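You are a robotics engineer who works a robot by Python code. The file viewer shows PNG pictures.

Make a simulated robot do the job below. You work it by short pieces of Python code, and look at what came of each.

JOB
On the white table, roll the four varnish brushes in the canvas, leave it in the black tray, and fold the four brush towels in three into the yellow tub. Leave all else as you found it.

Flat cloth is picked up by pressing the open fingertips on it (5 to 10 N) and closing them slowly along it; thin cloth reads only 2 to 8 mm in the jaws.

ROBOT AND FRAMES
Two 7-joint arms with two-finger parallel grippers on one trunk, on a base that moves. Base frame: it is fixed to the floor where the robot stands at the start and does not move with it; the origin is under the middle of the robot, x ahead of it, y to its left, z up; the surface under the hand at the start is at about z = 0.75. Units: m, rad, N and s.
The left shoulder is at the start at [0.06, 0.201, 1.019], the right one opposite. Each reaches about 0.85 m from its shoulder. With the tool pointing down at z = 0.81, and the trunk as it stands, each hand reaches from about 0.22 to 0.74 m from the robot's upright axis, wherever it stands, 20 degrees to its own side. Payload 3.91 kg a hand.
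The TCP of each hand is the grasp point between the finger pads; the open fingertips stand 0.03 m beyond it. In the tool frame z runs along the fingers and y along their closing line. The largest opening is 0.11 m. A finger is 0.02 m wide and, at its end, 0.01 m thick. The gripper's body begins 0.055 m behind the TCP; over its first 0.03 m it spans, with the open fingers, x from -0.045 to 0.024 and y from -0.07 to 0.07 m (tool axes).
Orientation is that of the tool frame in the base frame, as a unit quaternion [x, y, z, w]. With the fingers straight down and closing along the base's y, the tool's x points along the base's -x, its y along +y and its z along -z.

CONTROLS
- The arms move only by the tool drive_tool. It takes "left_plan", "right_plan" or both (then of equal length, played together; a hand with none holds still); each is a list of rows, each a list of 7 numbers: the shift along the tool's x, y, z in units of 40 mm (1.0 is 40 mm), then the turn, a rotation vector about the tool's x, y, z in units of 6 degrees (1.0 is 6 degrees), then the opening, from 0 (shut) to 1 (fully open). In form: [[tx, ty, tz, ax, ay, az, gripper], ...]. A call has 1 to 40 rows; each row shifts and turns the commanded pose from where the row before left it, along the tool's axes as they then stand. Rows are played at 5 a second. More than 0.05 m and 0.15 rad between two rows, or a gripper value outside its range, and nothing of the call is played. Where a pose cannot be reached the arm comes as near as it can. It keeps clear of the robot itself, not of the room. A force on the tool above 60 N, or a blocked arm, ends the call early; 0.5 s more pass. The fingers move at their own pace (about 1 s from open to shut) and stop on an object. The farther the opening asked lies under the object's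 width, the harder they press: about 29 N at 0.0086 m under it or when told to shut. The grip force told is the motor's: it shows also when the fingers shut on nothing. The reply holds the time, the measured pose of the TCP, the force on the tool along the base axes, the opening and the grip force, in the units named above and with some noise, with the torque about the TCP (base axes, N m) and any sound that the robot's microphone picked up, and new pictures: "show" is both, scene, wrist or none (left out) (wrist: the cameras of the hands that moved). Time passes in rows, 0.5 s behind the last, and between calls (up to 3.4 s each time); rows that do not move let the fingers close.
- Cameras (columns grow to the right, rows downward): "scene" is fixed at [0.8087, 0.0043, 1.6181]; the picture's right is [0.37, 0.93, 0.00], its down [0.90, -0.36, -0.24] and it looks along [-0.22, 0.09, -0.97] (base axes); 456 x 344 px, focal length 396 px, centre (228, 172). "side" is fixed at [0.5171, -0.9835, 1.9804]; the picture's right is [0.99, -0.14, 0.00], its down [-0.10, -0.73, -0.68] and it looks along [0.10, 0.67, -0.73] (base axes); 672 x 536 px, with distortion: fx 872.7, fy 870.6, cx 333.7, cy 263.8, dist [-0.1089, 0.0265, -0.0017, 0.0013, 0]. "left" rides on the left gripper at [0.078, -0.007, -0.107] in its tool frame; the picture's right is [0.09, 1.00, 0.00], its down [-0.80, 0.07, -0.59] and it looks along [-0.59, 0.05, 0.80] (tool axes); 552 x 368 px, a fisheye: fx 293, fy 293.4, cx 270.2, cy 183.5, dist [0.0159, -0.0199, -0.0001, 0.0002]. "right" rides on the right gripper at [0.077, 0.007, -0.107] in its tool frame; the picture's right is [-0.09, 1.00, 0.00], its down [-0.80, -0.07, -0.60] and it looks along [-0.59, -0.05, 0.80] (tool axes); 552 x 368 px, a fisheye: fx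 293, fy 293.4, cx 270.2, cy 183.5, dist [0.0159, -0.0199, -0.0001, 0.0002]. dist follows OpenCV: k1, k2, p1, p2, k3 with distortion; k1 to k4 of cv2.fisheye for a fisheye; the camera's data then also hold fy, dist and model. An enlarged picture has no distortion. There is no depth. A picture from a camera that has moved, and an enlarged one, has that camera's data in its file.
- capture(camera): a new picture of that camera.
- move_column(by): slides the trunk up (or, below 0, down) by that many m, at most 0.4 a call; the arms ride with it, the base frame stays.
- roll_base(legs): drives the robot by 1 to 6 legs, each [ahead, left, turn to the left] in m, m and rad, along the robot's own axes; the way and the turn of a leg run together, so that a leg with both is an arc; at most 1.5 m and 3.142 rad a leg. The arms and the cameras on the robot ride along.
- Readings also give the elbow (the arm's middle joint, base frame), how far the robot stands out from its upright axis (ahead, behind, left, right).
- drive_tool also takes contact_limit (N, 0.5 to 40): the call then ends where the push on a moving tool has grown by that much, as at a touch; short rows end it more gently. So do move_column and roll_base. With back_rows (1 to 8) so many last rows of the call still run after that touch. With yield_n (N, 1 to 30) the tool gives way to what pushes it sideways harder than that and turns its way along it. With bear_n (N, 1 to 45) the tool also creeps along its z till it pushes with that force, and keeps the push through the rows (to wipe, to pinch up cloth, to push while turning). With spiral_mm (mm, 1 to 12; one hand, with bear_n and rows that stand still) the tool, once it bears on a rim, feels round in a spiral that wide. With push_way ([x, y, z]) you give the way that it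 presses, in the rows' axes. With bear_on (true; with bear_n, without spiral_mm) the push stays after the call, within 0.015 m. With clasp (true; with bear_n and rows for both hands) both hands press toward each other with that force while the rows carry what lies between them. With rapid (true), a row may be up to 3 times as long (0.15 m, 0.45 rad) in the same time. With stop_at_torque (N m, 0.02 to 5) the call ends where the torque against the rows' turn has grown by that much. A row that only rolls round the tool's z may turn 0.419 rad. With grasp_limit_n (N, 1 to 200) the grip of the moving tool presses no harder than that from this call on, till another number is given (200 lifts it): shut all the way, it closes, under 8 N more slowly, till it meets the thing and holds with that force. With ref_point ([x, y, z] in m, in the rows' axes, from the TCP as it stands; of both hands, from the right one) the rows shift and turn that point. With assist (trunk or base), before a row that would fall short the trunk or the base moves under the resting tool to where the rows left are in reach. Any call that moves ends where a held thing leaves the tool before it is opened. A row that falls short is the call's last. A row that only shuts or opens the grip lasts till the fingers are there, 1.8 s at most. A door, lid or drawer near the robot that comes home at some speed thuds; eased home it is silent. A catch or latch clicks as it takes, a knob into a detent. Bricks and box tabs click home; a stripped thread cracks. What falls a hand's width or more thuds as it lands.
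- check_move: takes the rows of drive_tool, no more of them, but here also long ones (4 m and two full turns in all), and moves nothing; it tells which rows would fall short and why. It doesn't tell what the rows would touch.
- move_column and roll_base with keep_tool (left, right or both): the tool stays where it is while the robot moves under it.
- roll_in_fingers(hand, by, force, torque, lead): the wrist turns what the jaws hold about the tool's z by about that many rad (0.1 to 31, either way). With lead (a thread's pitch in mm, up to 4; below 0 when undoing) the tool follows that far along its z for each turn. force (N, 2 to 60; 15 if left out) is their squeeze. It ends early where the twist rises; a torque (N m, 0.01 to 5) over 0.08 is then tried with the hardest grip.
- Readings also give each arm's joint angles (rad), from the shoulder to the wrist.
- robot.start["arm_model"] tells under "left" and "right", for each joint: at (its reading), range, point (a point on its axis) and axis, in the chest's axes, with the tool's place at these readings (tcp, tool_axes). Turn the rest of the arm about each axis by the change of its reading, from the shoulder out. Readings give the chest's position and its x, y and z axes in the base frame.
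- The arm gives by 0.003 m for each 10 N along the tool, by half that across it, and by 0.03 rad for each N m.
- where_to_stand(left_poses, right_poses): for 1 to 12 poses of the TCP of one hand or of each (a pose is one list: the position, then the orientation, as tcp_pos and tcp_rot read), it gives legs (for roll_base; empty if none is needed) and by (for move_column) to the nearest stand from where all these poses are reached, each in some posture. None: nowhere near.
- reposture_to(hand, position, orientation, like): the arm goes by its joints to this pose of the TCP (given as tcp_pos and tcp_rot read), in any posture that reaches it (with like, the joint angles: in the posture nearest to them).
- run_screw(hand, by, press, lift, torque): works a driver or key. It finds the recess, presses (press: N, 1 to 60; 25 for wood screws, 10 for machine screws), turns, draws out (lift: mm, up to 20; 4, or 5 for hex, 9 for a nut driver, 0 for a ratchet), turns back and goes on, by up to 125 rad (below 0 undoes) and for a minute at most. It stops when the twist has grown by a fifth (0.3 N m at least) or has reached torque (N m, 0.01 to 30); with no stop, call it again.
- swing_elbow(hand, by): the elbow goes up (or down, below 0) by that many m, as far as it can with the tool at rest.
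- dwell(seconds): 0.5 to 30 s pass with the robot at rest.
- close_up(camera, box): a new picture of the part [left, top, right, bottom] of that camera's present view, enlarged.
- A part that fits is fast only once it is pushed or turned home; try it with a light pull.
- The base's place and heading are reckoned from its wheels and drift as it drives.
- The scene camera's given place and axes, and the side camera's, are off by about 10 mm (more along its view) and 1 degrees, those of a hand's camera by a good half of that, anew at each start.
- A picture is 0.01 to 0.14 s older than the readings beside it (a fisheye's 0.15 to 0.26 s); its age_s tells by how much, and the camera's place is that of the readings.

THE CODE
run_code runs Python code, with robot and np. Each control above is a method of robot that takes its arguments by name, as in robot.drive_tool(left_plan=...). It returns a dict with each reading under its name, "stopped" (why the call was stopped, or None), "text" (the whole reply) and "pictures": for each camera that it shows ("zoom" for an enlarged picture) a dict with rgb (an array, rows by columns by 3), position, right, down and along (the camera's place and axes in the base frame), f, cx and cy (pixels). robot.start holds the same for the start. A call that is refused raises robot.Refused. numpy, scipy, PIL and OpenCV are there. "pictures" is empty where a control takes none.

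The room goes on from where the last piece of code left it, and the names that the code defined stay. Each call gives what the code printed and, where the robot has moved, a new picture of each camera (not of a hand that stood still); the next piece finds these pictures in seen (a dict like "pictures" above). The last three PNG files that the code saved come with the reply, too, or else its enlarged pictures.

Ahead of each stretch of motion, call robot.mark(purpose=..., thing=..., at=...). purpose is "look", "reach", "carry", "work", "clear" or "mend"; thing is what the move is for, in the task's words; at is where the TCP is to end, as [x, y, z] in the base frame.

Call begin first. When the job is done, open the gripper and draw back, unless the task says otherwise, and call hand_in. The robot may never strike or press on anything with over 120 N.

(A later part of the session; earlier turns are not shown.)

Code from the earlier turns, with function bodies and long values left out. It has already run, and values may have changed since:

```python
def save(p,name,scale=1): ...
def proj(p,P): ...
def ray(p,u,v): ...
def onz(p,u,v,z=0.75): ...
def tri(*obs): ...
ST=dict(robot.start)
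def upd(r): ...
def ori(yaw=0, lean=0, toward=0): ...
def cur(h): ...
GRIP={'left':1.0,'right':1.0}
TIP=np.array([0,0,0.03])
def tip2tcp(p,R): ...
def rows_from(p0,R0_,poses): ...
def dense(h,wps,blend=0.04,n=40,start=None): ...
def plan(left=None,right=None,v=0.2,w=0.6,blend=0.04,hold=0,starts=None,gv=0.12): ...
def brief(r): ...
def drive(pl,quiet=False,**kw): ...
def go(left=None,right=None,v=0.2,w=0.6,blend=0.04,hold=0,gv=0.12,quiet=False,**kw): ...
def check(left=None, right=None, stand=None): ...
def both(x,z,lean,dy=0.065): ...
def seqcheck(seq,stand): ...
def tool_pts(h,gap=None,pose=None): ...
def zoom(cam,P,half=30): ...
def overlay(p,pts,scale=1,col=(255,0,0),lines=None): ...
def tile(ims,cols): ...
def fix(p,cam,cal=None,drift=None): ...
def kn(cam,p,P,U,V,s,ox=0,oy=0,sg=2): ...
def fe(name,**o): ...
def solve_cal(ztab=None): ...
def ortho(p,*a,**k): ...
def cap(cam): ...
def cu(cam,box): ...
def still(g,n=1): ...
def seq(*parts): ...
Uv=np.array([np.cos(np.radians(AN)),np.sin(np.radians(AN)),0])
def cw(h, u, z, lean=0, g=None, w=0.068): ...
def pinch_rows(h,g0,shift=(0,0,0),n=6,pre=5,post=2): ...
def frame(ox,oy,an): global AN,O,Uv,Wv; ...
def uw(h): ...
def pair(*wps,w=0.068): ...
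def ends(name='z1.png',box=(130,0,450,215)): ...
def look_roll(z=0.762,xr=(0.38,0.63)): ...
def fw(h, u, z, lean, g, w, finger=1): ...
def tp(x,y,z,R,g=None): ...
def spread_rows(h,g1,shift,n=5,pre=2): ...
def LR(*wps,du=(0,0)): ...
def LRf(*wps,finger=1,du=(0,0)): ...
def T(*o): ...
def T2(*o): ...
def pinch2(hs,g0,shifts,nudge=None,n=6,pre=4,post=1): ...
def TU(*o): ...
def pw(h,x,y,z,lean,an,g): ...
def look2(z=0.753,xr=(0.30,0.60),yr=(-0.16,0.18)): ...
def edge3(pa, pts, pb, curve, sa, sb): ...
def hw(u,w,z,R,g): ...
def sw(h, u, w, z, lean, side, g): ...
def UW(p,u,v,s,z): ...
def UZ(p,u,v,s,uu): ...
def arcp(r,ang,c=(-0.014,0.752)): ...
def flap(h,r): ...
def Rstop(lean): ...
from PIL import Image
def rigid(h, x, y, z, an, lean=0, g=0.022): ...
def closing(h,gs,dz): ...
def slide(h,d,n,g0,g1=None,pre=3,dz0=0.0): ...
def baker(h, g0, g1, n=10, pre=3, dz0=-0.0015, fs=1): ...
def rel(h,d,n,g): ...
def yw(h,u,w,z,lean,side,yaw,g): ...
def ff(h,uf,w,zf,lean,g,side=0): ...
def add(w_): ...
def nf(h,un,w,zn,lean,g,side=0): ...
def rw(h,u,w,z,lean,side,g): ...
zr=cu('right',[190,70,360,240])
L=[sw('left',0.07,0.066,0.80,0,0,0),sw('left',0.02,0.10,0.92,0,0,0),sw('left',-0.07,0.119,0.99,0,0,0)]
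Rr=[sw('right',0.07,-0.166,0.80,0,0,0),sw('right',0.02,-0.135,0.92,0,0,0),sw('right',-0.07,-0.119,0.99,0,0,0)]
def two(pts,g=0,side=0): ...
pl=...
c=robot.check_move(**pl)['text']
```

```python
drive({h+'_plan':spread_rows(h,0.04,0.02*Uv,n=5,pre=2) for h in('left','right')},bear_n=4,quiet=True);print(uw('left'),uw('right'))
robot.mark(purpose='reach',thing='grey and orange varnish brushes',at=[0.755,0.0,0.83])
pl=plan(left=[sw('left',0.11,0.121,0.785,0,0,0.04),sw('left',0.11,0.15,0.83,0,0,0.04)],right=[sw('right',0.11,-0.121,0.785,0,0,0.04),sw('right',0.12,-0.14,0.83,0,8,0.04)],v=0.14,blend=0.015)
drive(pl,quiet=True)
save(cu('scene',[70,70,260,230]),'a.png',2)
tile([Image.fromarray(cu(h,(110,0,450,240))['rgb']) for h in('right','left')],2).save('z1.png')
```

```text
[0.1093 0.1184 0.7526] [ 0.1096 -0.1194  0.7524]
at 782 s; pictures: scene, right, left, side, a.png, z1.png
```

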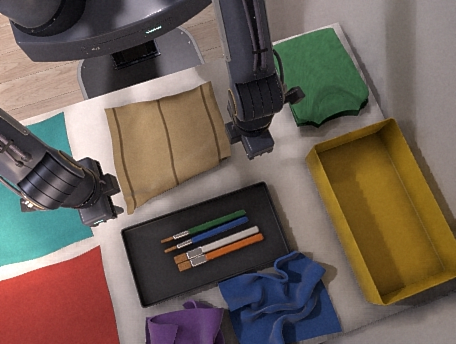

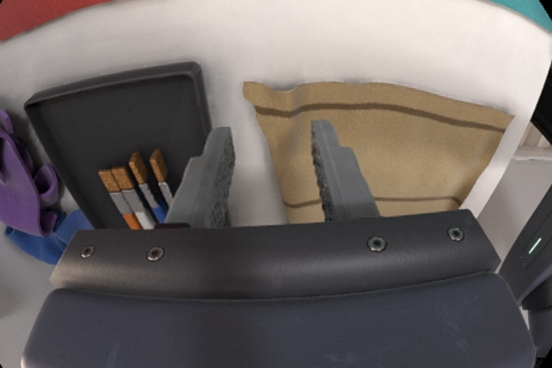

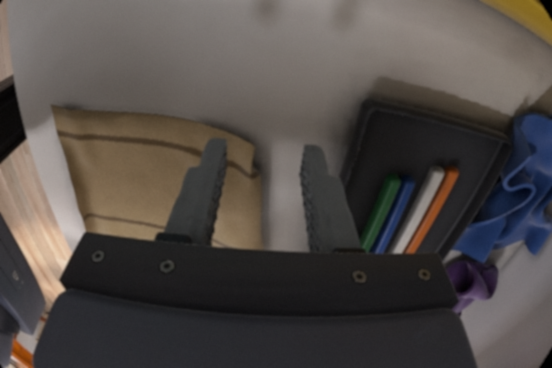

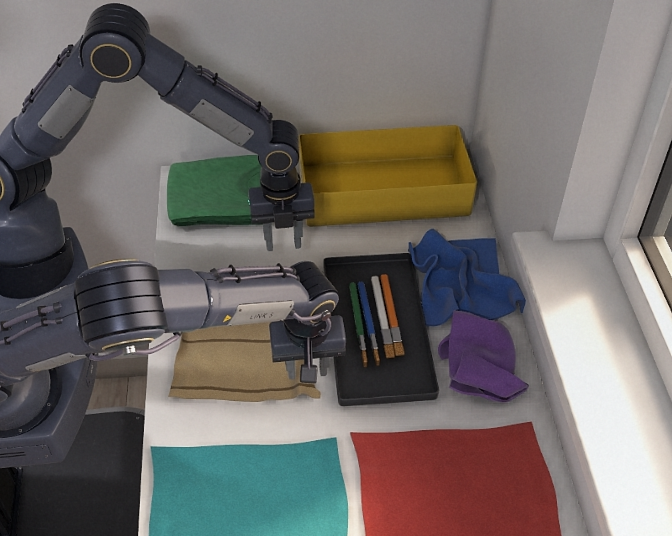

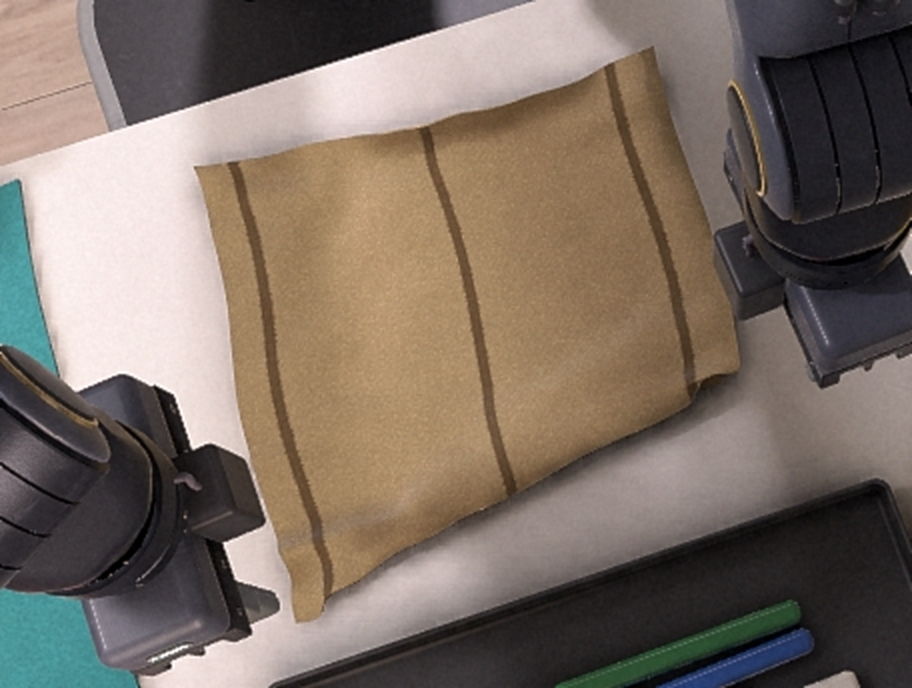

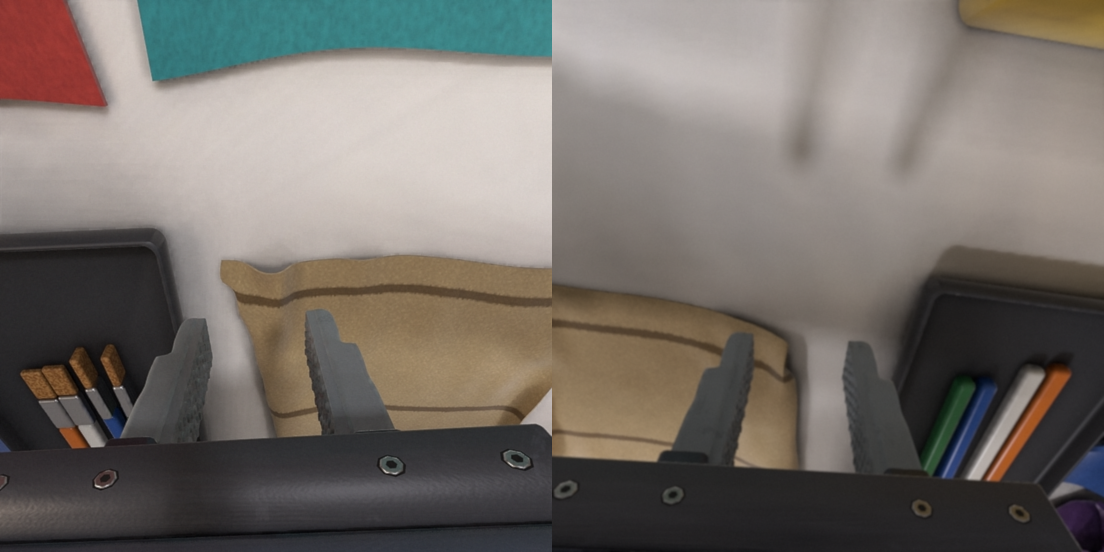

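```python
zc=cu('scene',[90,70,250,225]);
tile([ortho(q,(0.33,0.65),(-0.17,0.17),z=0.753,res=0.0005,grid=0.02) for q in(zc,cap('left'))],2).save('o1.png')
zl=cu('left',[200,120,310,250]);save(zl,'a.png',1.5);zc2=cu('scene',[150,135,245,200]);save(zc2,'b.png',2)
```

```text
at 782 s; pictures: o1.png, a.png, b.png
```

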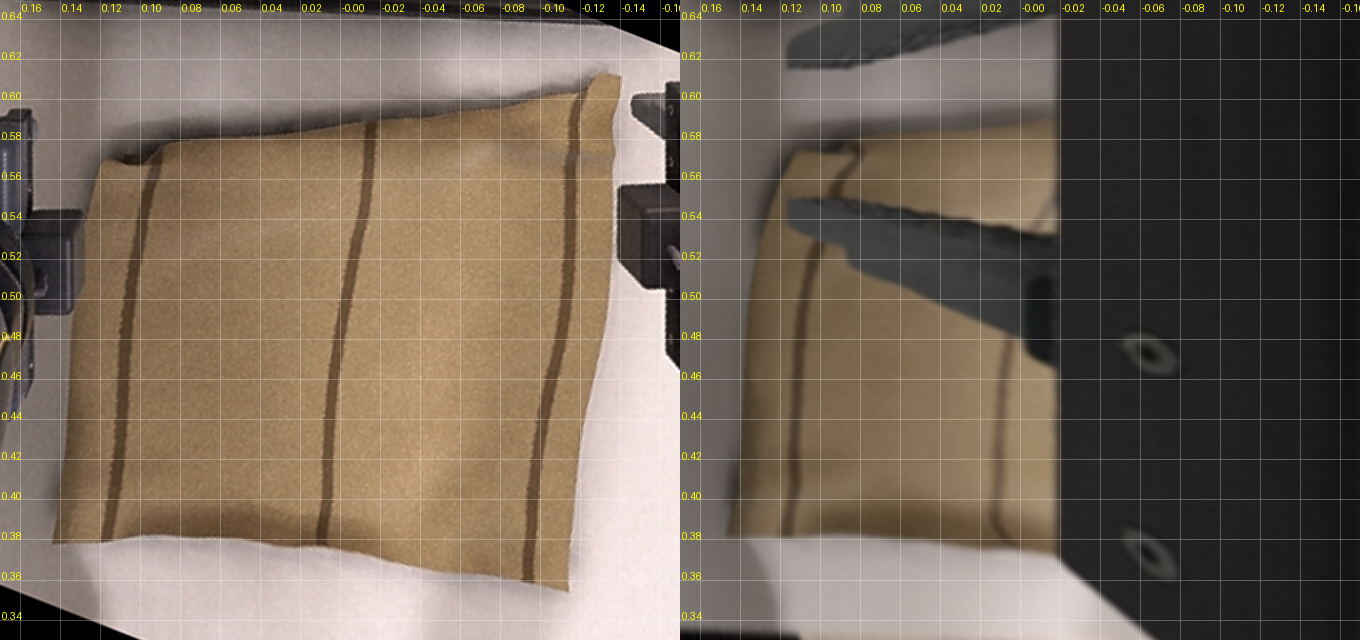

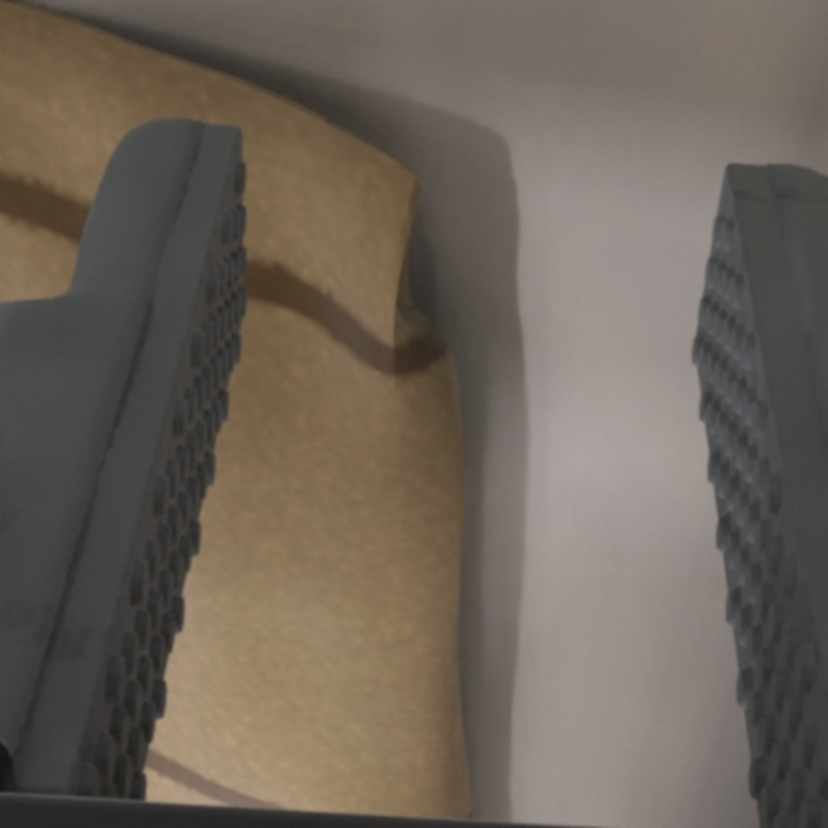

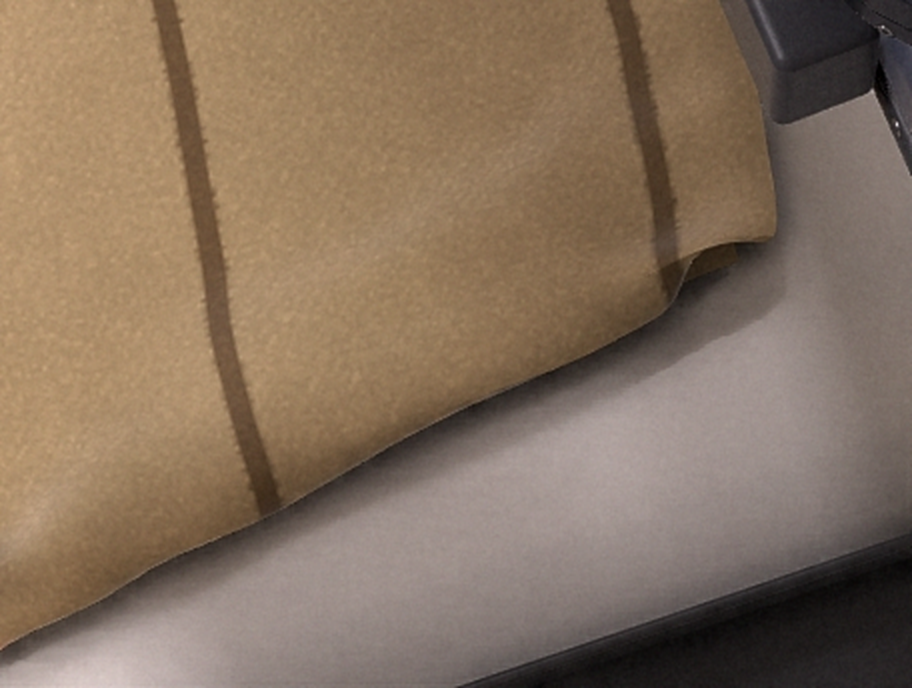

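```python
robot.mark(purpose='mend',thing='canvas, near corners',at=[0.39,0.125,0.785])
pl=plan(left=[sw('left',-0.07,0.13,0.80,0,0,0.032),sw('left',-0.08,0.128,0.778,0,0,0.032)],right=[sw('right',-0.085,-0.10,0.80,0,0,0.032),sw('right',-0.099,-0.094,0.778,0,0,0.032)],v=0.2,blend=0.02)
c=robot.check_move(**pl)['text'];assert 'every row' in c,c
drive(pl);print(uw('left'),uw('right'))
zl=cu('left',[190,60,350,220]);zr=cu('right',[190,60,350,220])
tile([Image.fromarray(zr['rgb']),Image.fromarray(zl['rgb'])],2).save('a.png')
```

```text
t=784.2 stopped=None
 left p=[0.3897, 0.1245, 0.8084] F=[-0.2, 0.1, 0.0] gap=0.0332 gf=0.0 j=[-0.73, 0.73, -0.55, 2.26, 0.05, 0.34, -1.34]
 right p=[0.3712, -0.0978, 0.8082] F=[0.2, -0.3, 0.3] gap=0.0328 gf=0.0 j=[-0.29, 0.67, 0.08, 2.28, -0.9, 0.49, -0.35]
 base [0.0583, 0.0003, -0.002] chest z 1.020
 left joints allow a turn about the tool's z of: [2.793, -5.411] | right joints allow a turn about the tool's z of: [5.236, -2.967]
[-0.0804  0.1275  0.7784] [-0.0989 -0.0948  0.7782]
at 784 s; pictures: scene, right, left, side, a.png
```

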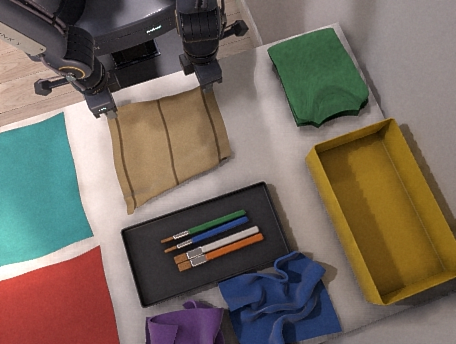

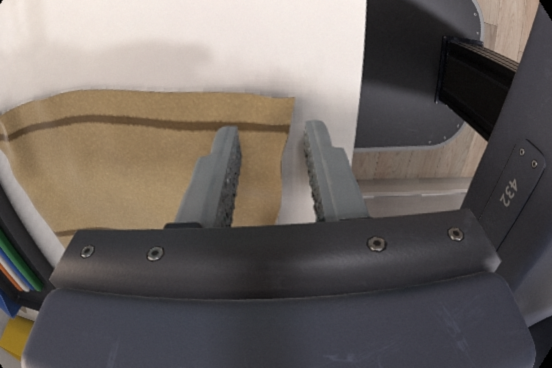

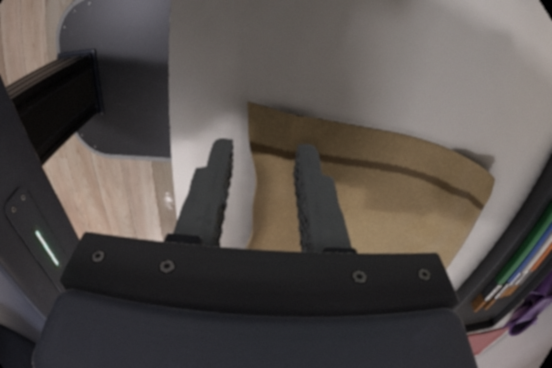

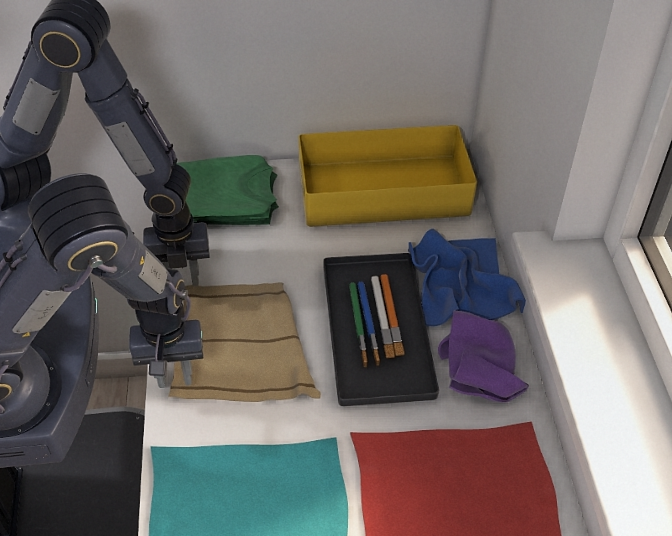

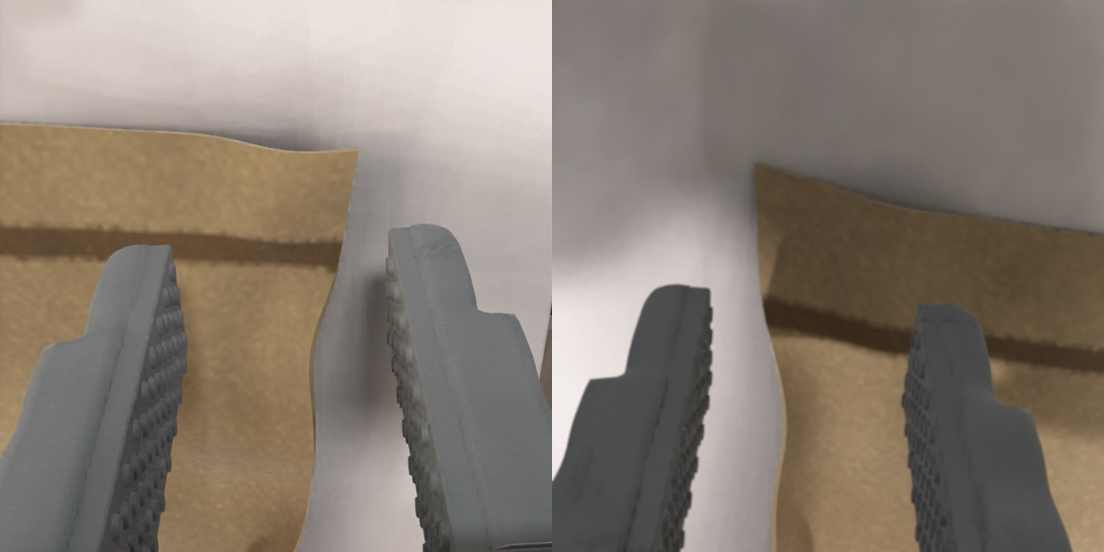

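```python
for px in ((357,150),(347,210),(338,270),(315,345)): print('R',UW(zr,*px,1,0.753))
for px in ((755,163),(758,240),(764,305),(778,375)): print('L',UW(zl,px[0]-552,px[1],1,0.753))
```

```text
R [-0.1111 -0.1082  0.753 ]
R [-0.109  -0.0973  0.753 ]
R [-0.1068 -0.0854  0.753 ]
R [-0.1015 -0.0692  0.753 ]
L [-0.0916  0.1497  0.753 ]
L [-0.0905  0.1348  0.753 ]
L [-0.0887  0.1211  0.753 ]
L [-0.0851  0.1049  0.753 ]
at 784 s; pictures: none, as the robot has not moved
```

```python
pl=plan(left=[sw('left',-0.0778,0.133,0.755,0,0,0.032)],right=[sw('right',-0.0963,-0.092,0.755,0,0,0.032)],v=0.08)
drive(pl,quiet=True)
drive(pinch2(('left','right'),0.032,{h:0.016*Uv for h in('left','right')},n=5,pre=3,post=2),bear_n=7.5);GRIP['left']=GRIP['right']=0
print(uw('left'),uw('right'))
ok=all(0.001<ST[h+'_finger_gap']<0.008 for h in('left','right'));print(ok)
if ok:
    robot.mark(purpose='mend',thing='canvas, lifted to drop its folds and laid flat',at=[0.37,0.11,1.04])
    L=[sw('left',-0.065,0.131,0.80,0,0,0),sw('left',-0.09,0.118,0.93,0,0,0),sw('left',-0.105,0.1135,1.012,0,0,0)]
    Rr=[sw('right',-0.08,-0.095,0.80,0,0,0),sw('right',-0.093,-0.108,0.93,0,0,0),sw('right',-0.105,-0.1135,1.012,0,0,0)]
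    pl=plan(left=L,right=Rr,v=0.16,hold=2)
    c=robot.check_move(**pl)['text'];assert 'every row' in c,c
    drive(pl);print(uw('left'),uw('right'))
save(cu('scene',[40,10,260,190]),'a.png',2);save(cu('side',[110,170,320,420]),'b.png')
tile([Image.fromarray(cu(h,(170,0,370,200))['rgb']) for h in('right','left')],2).save('z1.png')
```

```text
t=788.5 stopped=None
 left p=[0.4078, 0.1299, 0.7816] F=[-1.5, 0.1, 7.8] gap=0.0024 gf=27.8 j=[-0.62, 0.82, -0.5, 2.2, 0.04, 0.28, -1.37]
 right p=[0.3897, -0.0945, 0.7816] F=[-1.5, -0.4, 6.5] gap=0.0074 gf=3.8 j=[-0.3, 0.78, 0.03, 2.22, -0.96, 0.44, -0.31]
 base [0.0583, 0.0003, -0.002] chest z 1.020
 left joints allow a turn about the tool's z of: [2.793, -5.411] | right joints allow a turn about the tool's z of: [5.236, -2.967]
[-0.062   0.133   0.7516] [-0.0802 -0.0915  0.7516]
True
t=789.8 stopped=stopped in row 5 (right hand): the held thing left the tool; the commanded pose is now the measured one
 left p=[0.3961, 0.123, 0.884] F=[0.4, -0.1, -0.1] gap=0.0024 gf=27.8 j=[-0.88, 0.5, -0.65, 2.2, -0.06, 0.64, -1.23]
 right p=[0.3858, -0.1039, 0.8845] F=[0.3, -0.1, 0.4] gap=0.0000 gf=17.3 j=[-0.18, 0.44, 0.27, 2.21, -0.64, 0.77, -0.61]
 base [0.0583, 0.0003, -0.002] chest z 1.020
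 left joints allow a turn about the tool's z of: [2.793, -5.411] | right joints allow a turn about the tool's z of: [5.236, -2.793] | stopped in row 5 (right hand): the held thing left the tool; the commanded pose is now the measured one
[-0.0741  0.1259  0.854 ] [-0.0845 -0.1008  0.8545]
at 790 s; pictures: scene, right, left, side, a.png, b.png, z1.png
```

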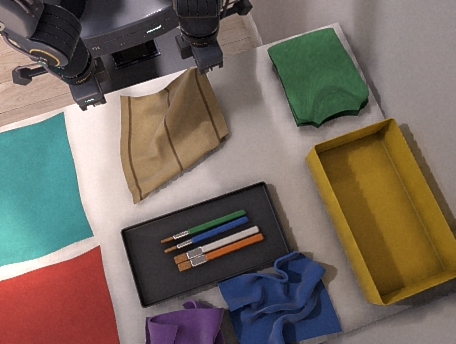

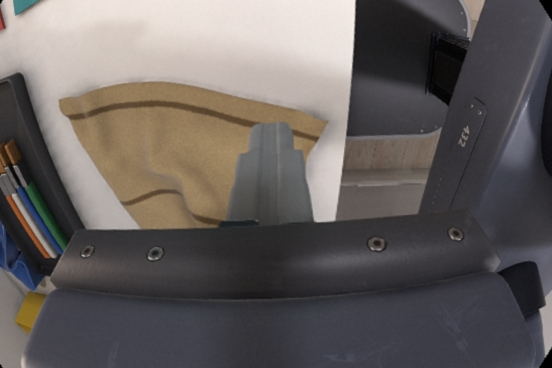

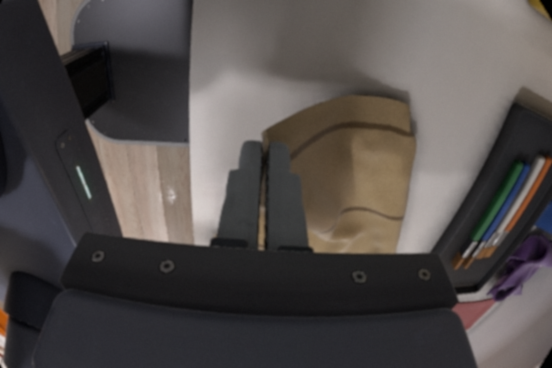

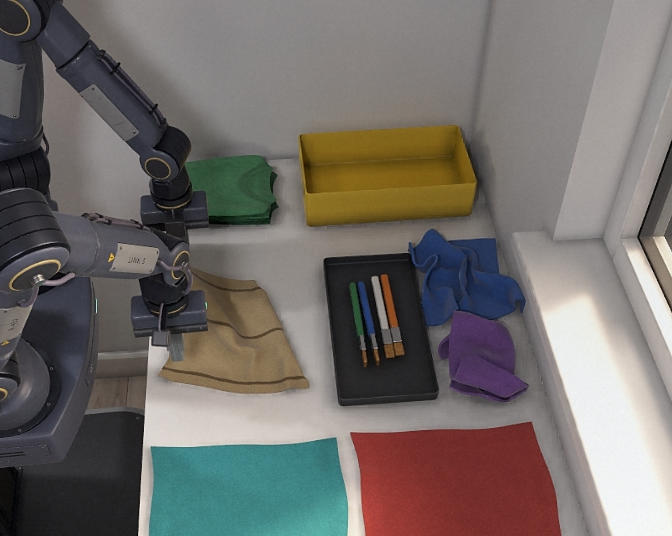

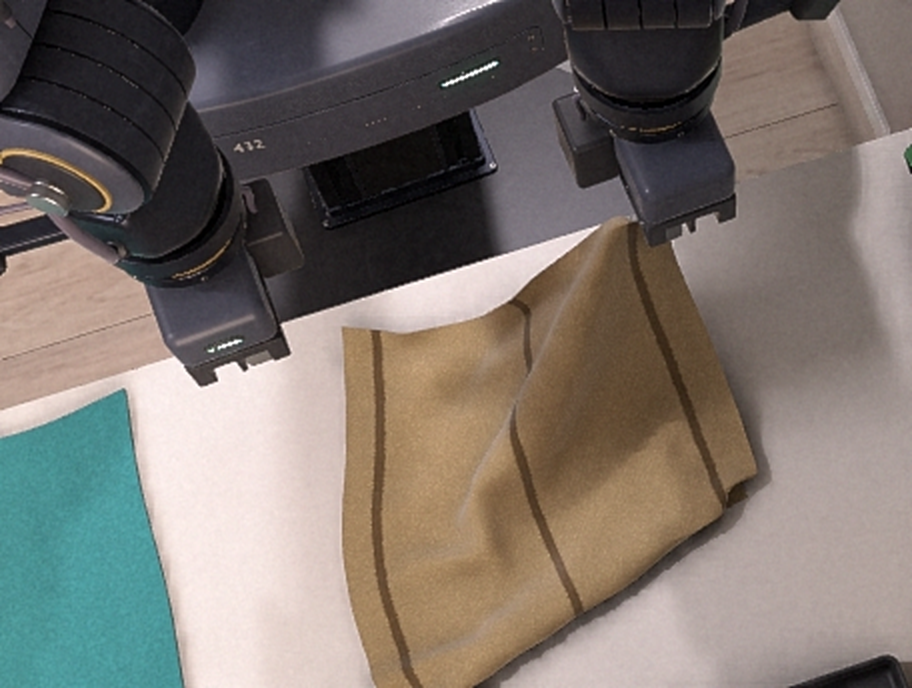

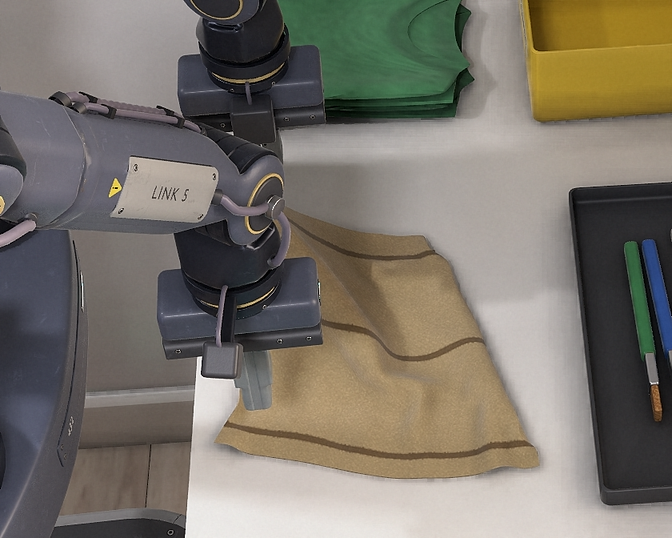

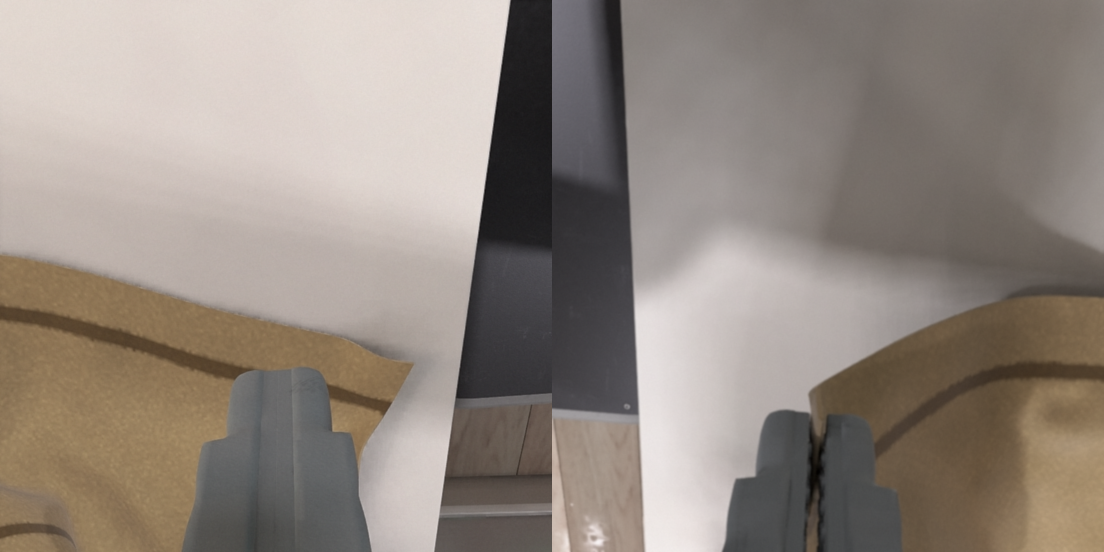

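```python
zr=cu('right',[240,90,360,200]);save(zr,'a.png',1.5);zc=cu('scene',[110,75,170,125]);save(zc,'b.png',2)
tile([ortho(q,(0.31,0.47),(-0.14,0.06),z=0.753,res=0.00025,grid=0.02) for q in(zc,cap('right'))],2).save('o1.png')
```

```text
at 790 s; pictures: a.png, b.png, o1.png
```

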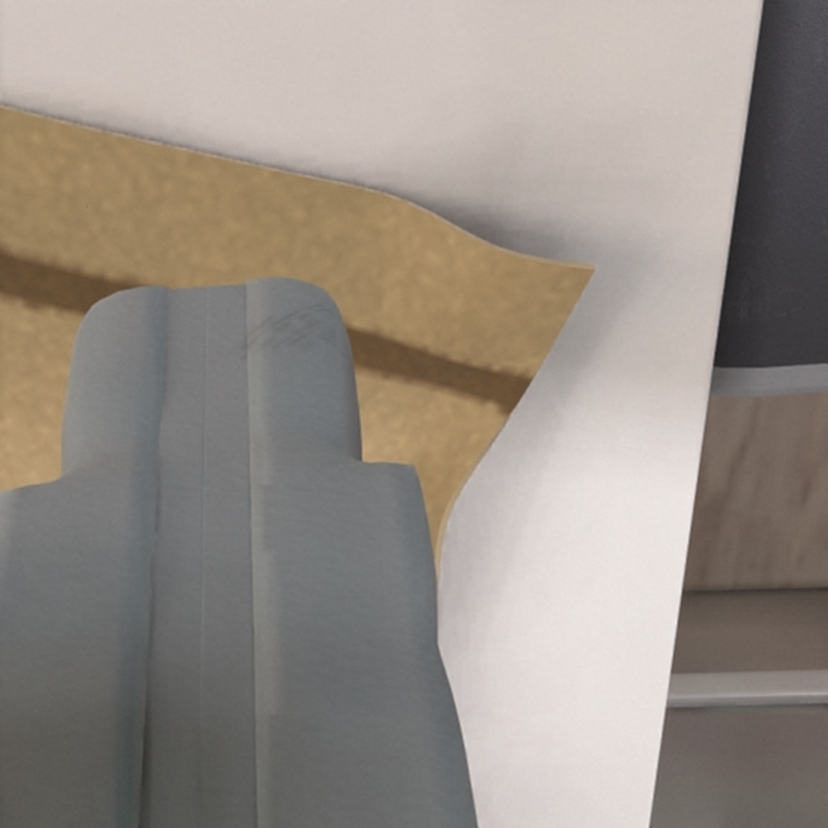

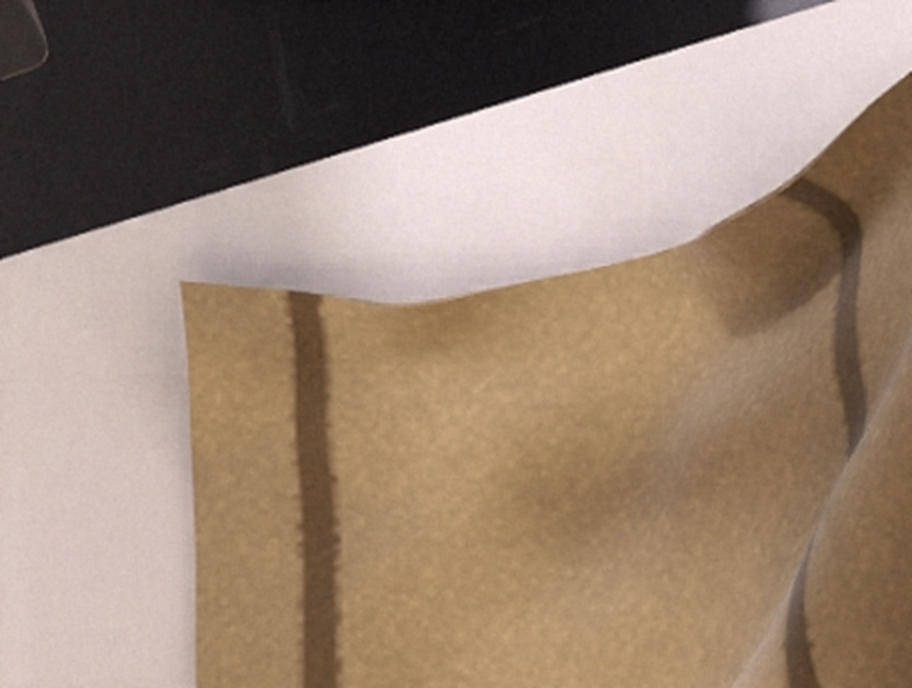

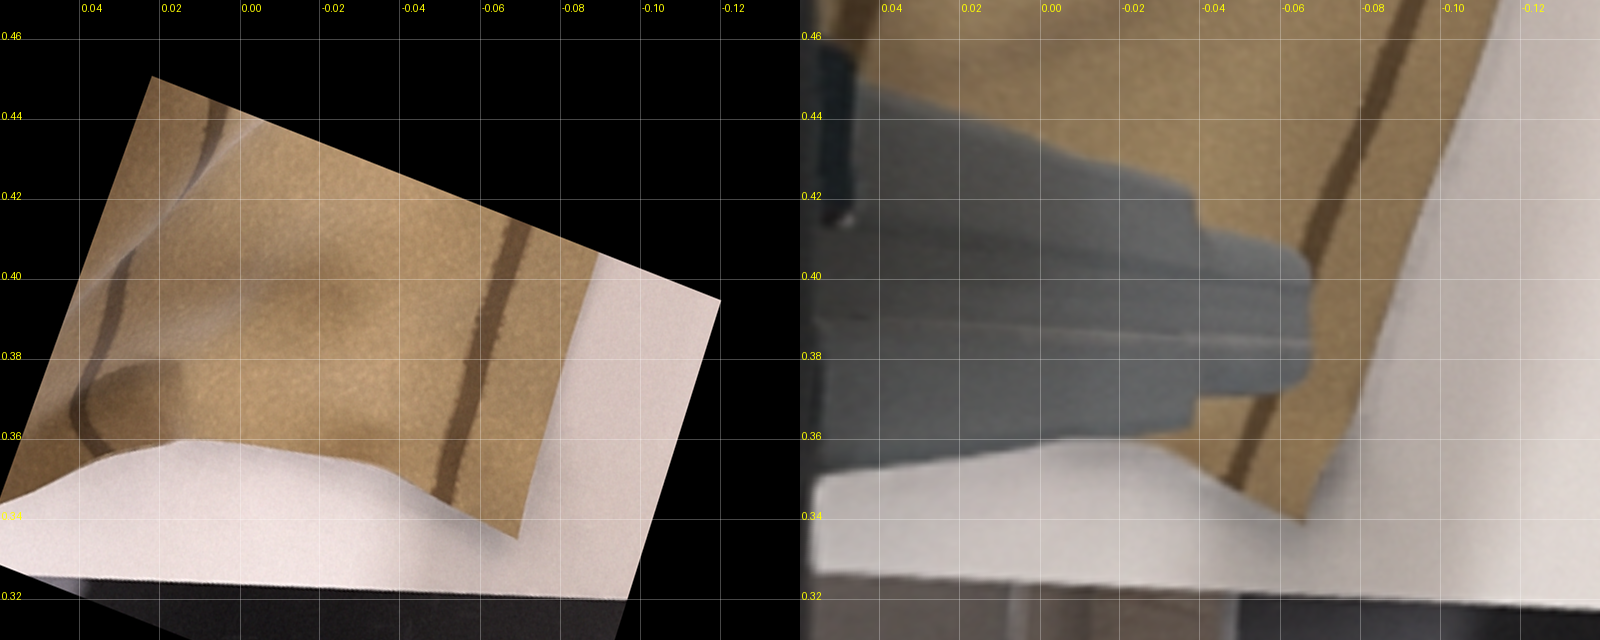

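```python
def pinch3(hs,g0,shifts,n=4,pre=3,post=3,glast=0.010,F=7.5,zt=0.7527):
    out={}
    for h in hs:
        p,R=cur(h);s=R.inv().apply(np.asarray(shifts[h],float))/0.04
        gs=list(np.linspace(g0,glast,n+1)[1:])+[0.0];prev=g0;rows=still(g0,pre)
        rows[0][:3]=[float(x) for x in R.inv().apply([0,0,min(0,zt-(p+R.apply(TIP))[2])])/0.04]
        for g_ in gs:
            f=(prev-g_)/g0;rows.append([float(s[0]*f),float(s[1]*f),0.0,0,0,0,float(g_/0.11)]);prev=g_
        out[h+'_plan']=rows+still(0,post)
    r=drive(out,bear_n=F,quiet=True)
    for h in hs: GRIP[h]=0;print(h,uw(h),'gap',ST[h+'_finger_gap'],'gf',ST[h+'_finger_force'],'F',ST[h+'_contact_force'])
    return all(0.001<ST[h+'_finger_gap']<0.009 and ST[h+'_finger_force']>15 for h in hs)
robot.mark(purpose='mend',thing='canvas, near right corner',at=[0.358,-0.056,0.783])
pl=plan(right=[yw('right',-0.11,-0.056,0.79,0,0,-22,0.032),yw('right',-0.112,-0.0535,0.755,0,0,-22,0.032)],v=0.12,blend=0.015)
c=robot.check_move(**pl)['text'];assert 'every row' in c,c
drive(pl,quiet=True);print(uw('right'),ST['right_contact_force'])
zr=cu('right',[190,60,350,220]);save(zr,'a.png')
```

```text
[-0.1132 -0.0531  0.755 ] [0.2, -0.4, 0.3]
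at 792 s; pictures: scene, right, side, a.png
```

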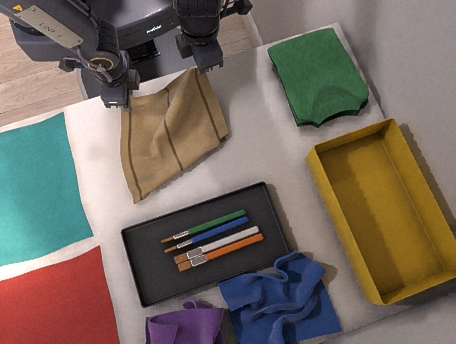

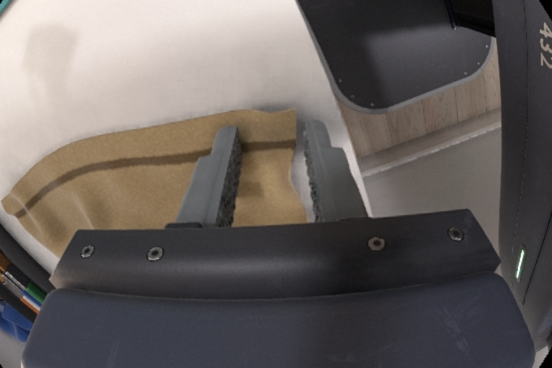

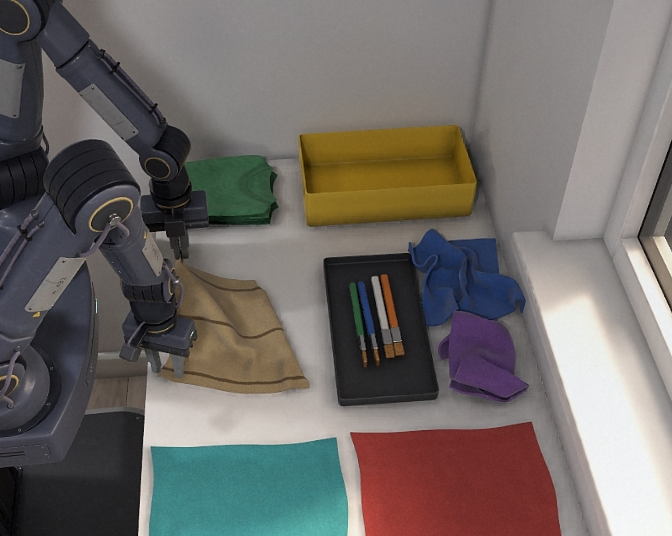

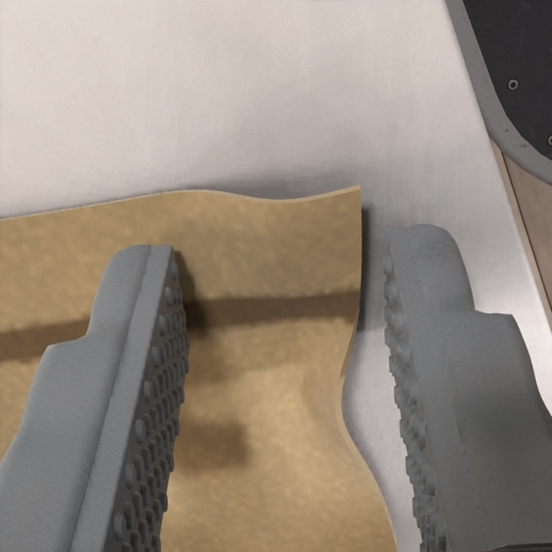

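```python
d=np.array([np.cos(np.radians(-22)),np.sin(np.radians(-22)),0])
ok=pinch3(('right',),0.032,{'right':0.016*d});print(ok)
if ok:
    robot.mark(purpose='mend',thing='canvas, lifted to drop its folds and laid flat',at=[0.37,-0.115,1.04])
    L=[sw('left',-0.076,0.126,0.86,0,0,0),sw('left',-0.09,0.118,0.93,0,0,0),sw('left',-0.105,0.1135,1.012,0,0,0)]
    Rr=[yw('right',-0.092,-0.075,0.82,0,0,-12,0),sw('right',-0.093,-0.104,0.925,0,0,0),sw('right',-0.105,-0.1125,1.012,0,0,0)]
    pl=plan(left=L,right=Rr,v=0.16,hold=2)
    c=robot.check_move(**pl)['text'];assert 'every row' in c,c
    drive(pl);print(uw('left'),uw('right'))
save(cu('scene',[40,10,260,190]),'a.png',2);save(cu('side',[110,170,320,420]),'b.png')
tile([Image.fromarray(cu(h,(170,0,370,200))['rgb']) for h in('right','left')],2).save('z1.png')
```

```text
right [-0.0984 -0.0593  0.7515] gap 0.0026 gf 11.1 F [-0.4, -1.4, 8.6]
False
at 794 s; pictures: scene, right, side, a.png, b.png, z1.png
```

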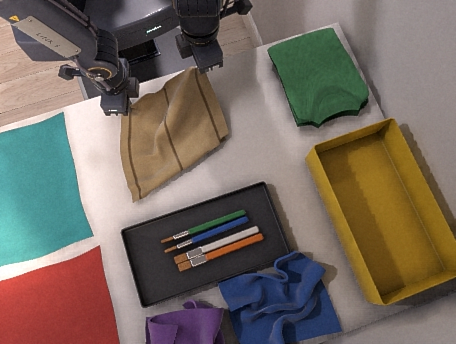

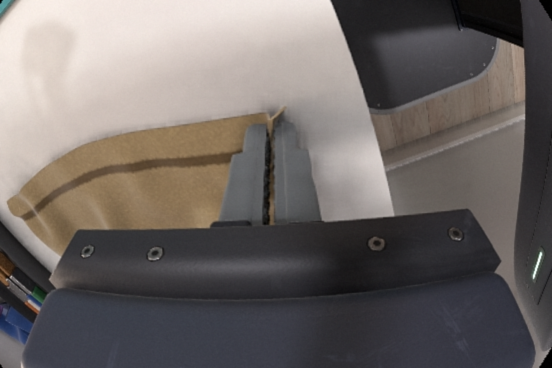

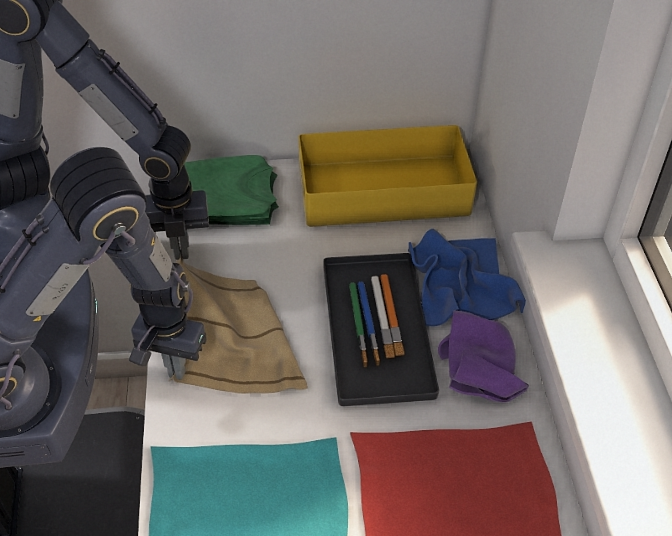

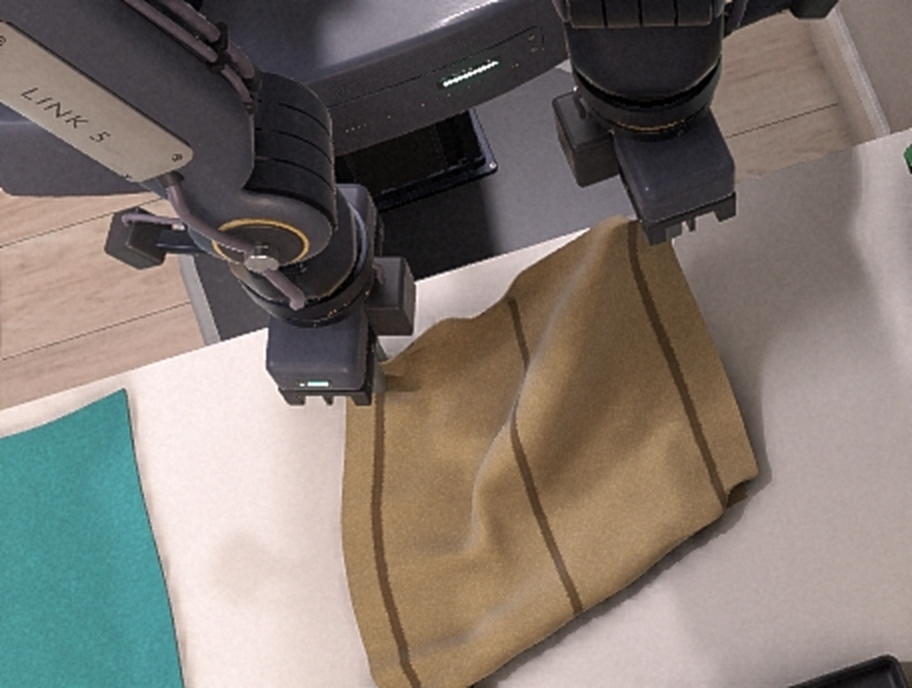

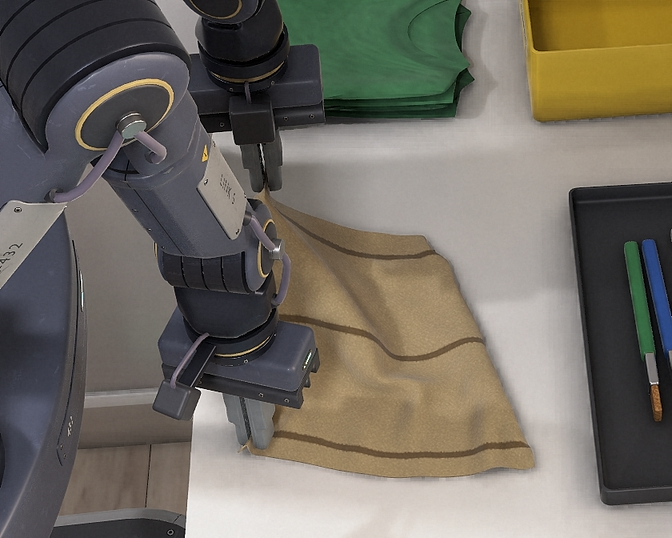

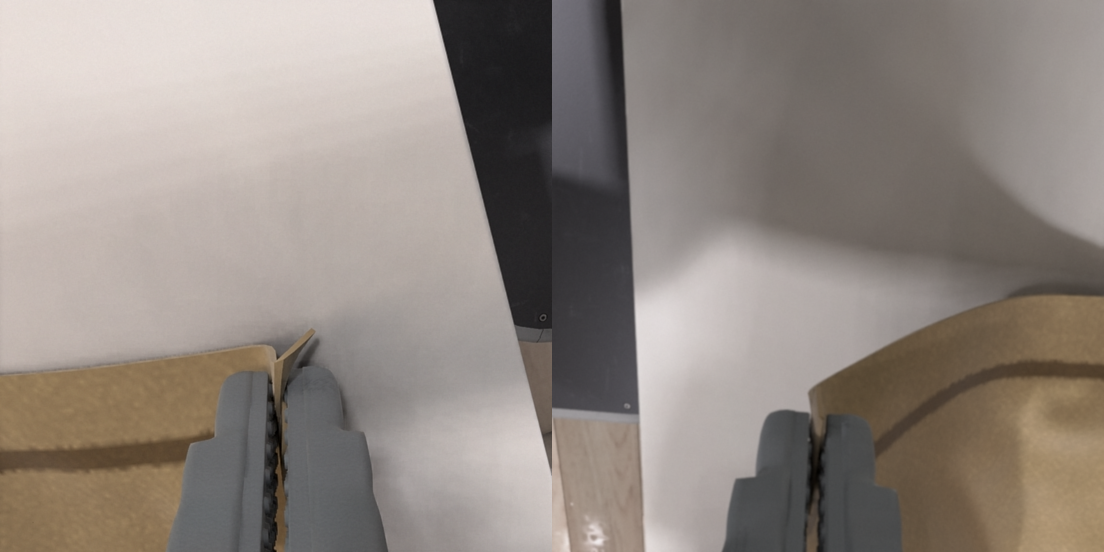

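```python
robot.mark(purpose='mend',thing='canvas, lifted to drop its folds and laid flat',at=[0.37,-0.115,1.04])
L=[sw('left',-0.076,0.126,0.86,0,0,0),sw('left',-0.09,0.118,0.93,0,0,0),sw('left',-0.105,0.1135,1.012,0,0,0)]
Rr=[yw('right',-0.092,-0.075,0.82,0,0,-12,0),sw('right',-0.093,-0.104,0.925,0,0,0),sw('right',-0.105,-0.1115,1.012,0,0,0)]
pl=plan(left=L,right=Rr,v=0.16,hold=2)
c=robot.check_move(**pl)['text'];assert 'every row' in c,c
drive(pl);print(uw('left'),uw('right'))
save(cu('scene',[40,10,260,190]),'a.png',2);save(cu('side',[110,170,320,420]),'b.png')
tile([Image.fromarray(cu(h,(170,0,370,200))['rgb']) for h in('right','left')],2).save('z1.png')
```

```text
t=796.5 stopped=None
 left p=[0.3648, 0.1106, 1.0422] F=[-0.1, -0.4, 0.1] gap=0.0024 gf=27.2 j=[-1.21, 0.09, -0.65, 2.02, -0.26, 1.25, -0.91]
 right p=[0.3643, -0.1153, 1.0406] F=[0.1, 0.1, 0.0] gap=0.0024 gf=11.4 j=[-0.18, 0.06, 0.41, 2.03, -0.33, 1.27, -0.84]
 base [0.0583, 0.0003, -0.002] chest z 1.020
 left joints allow a turn about the tool's z of: [2.094, -4.538] | right joints allow a turn about the tool's z of: [3.84, -2.094]
[-0.1052  0.1136  1.0122] [-0.1057 -0.1123  1.0106]
at 797 s; pictures: scene, right, left, side, a.png, b.png, z1.png
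```

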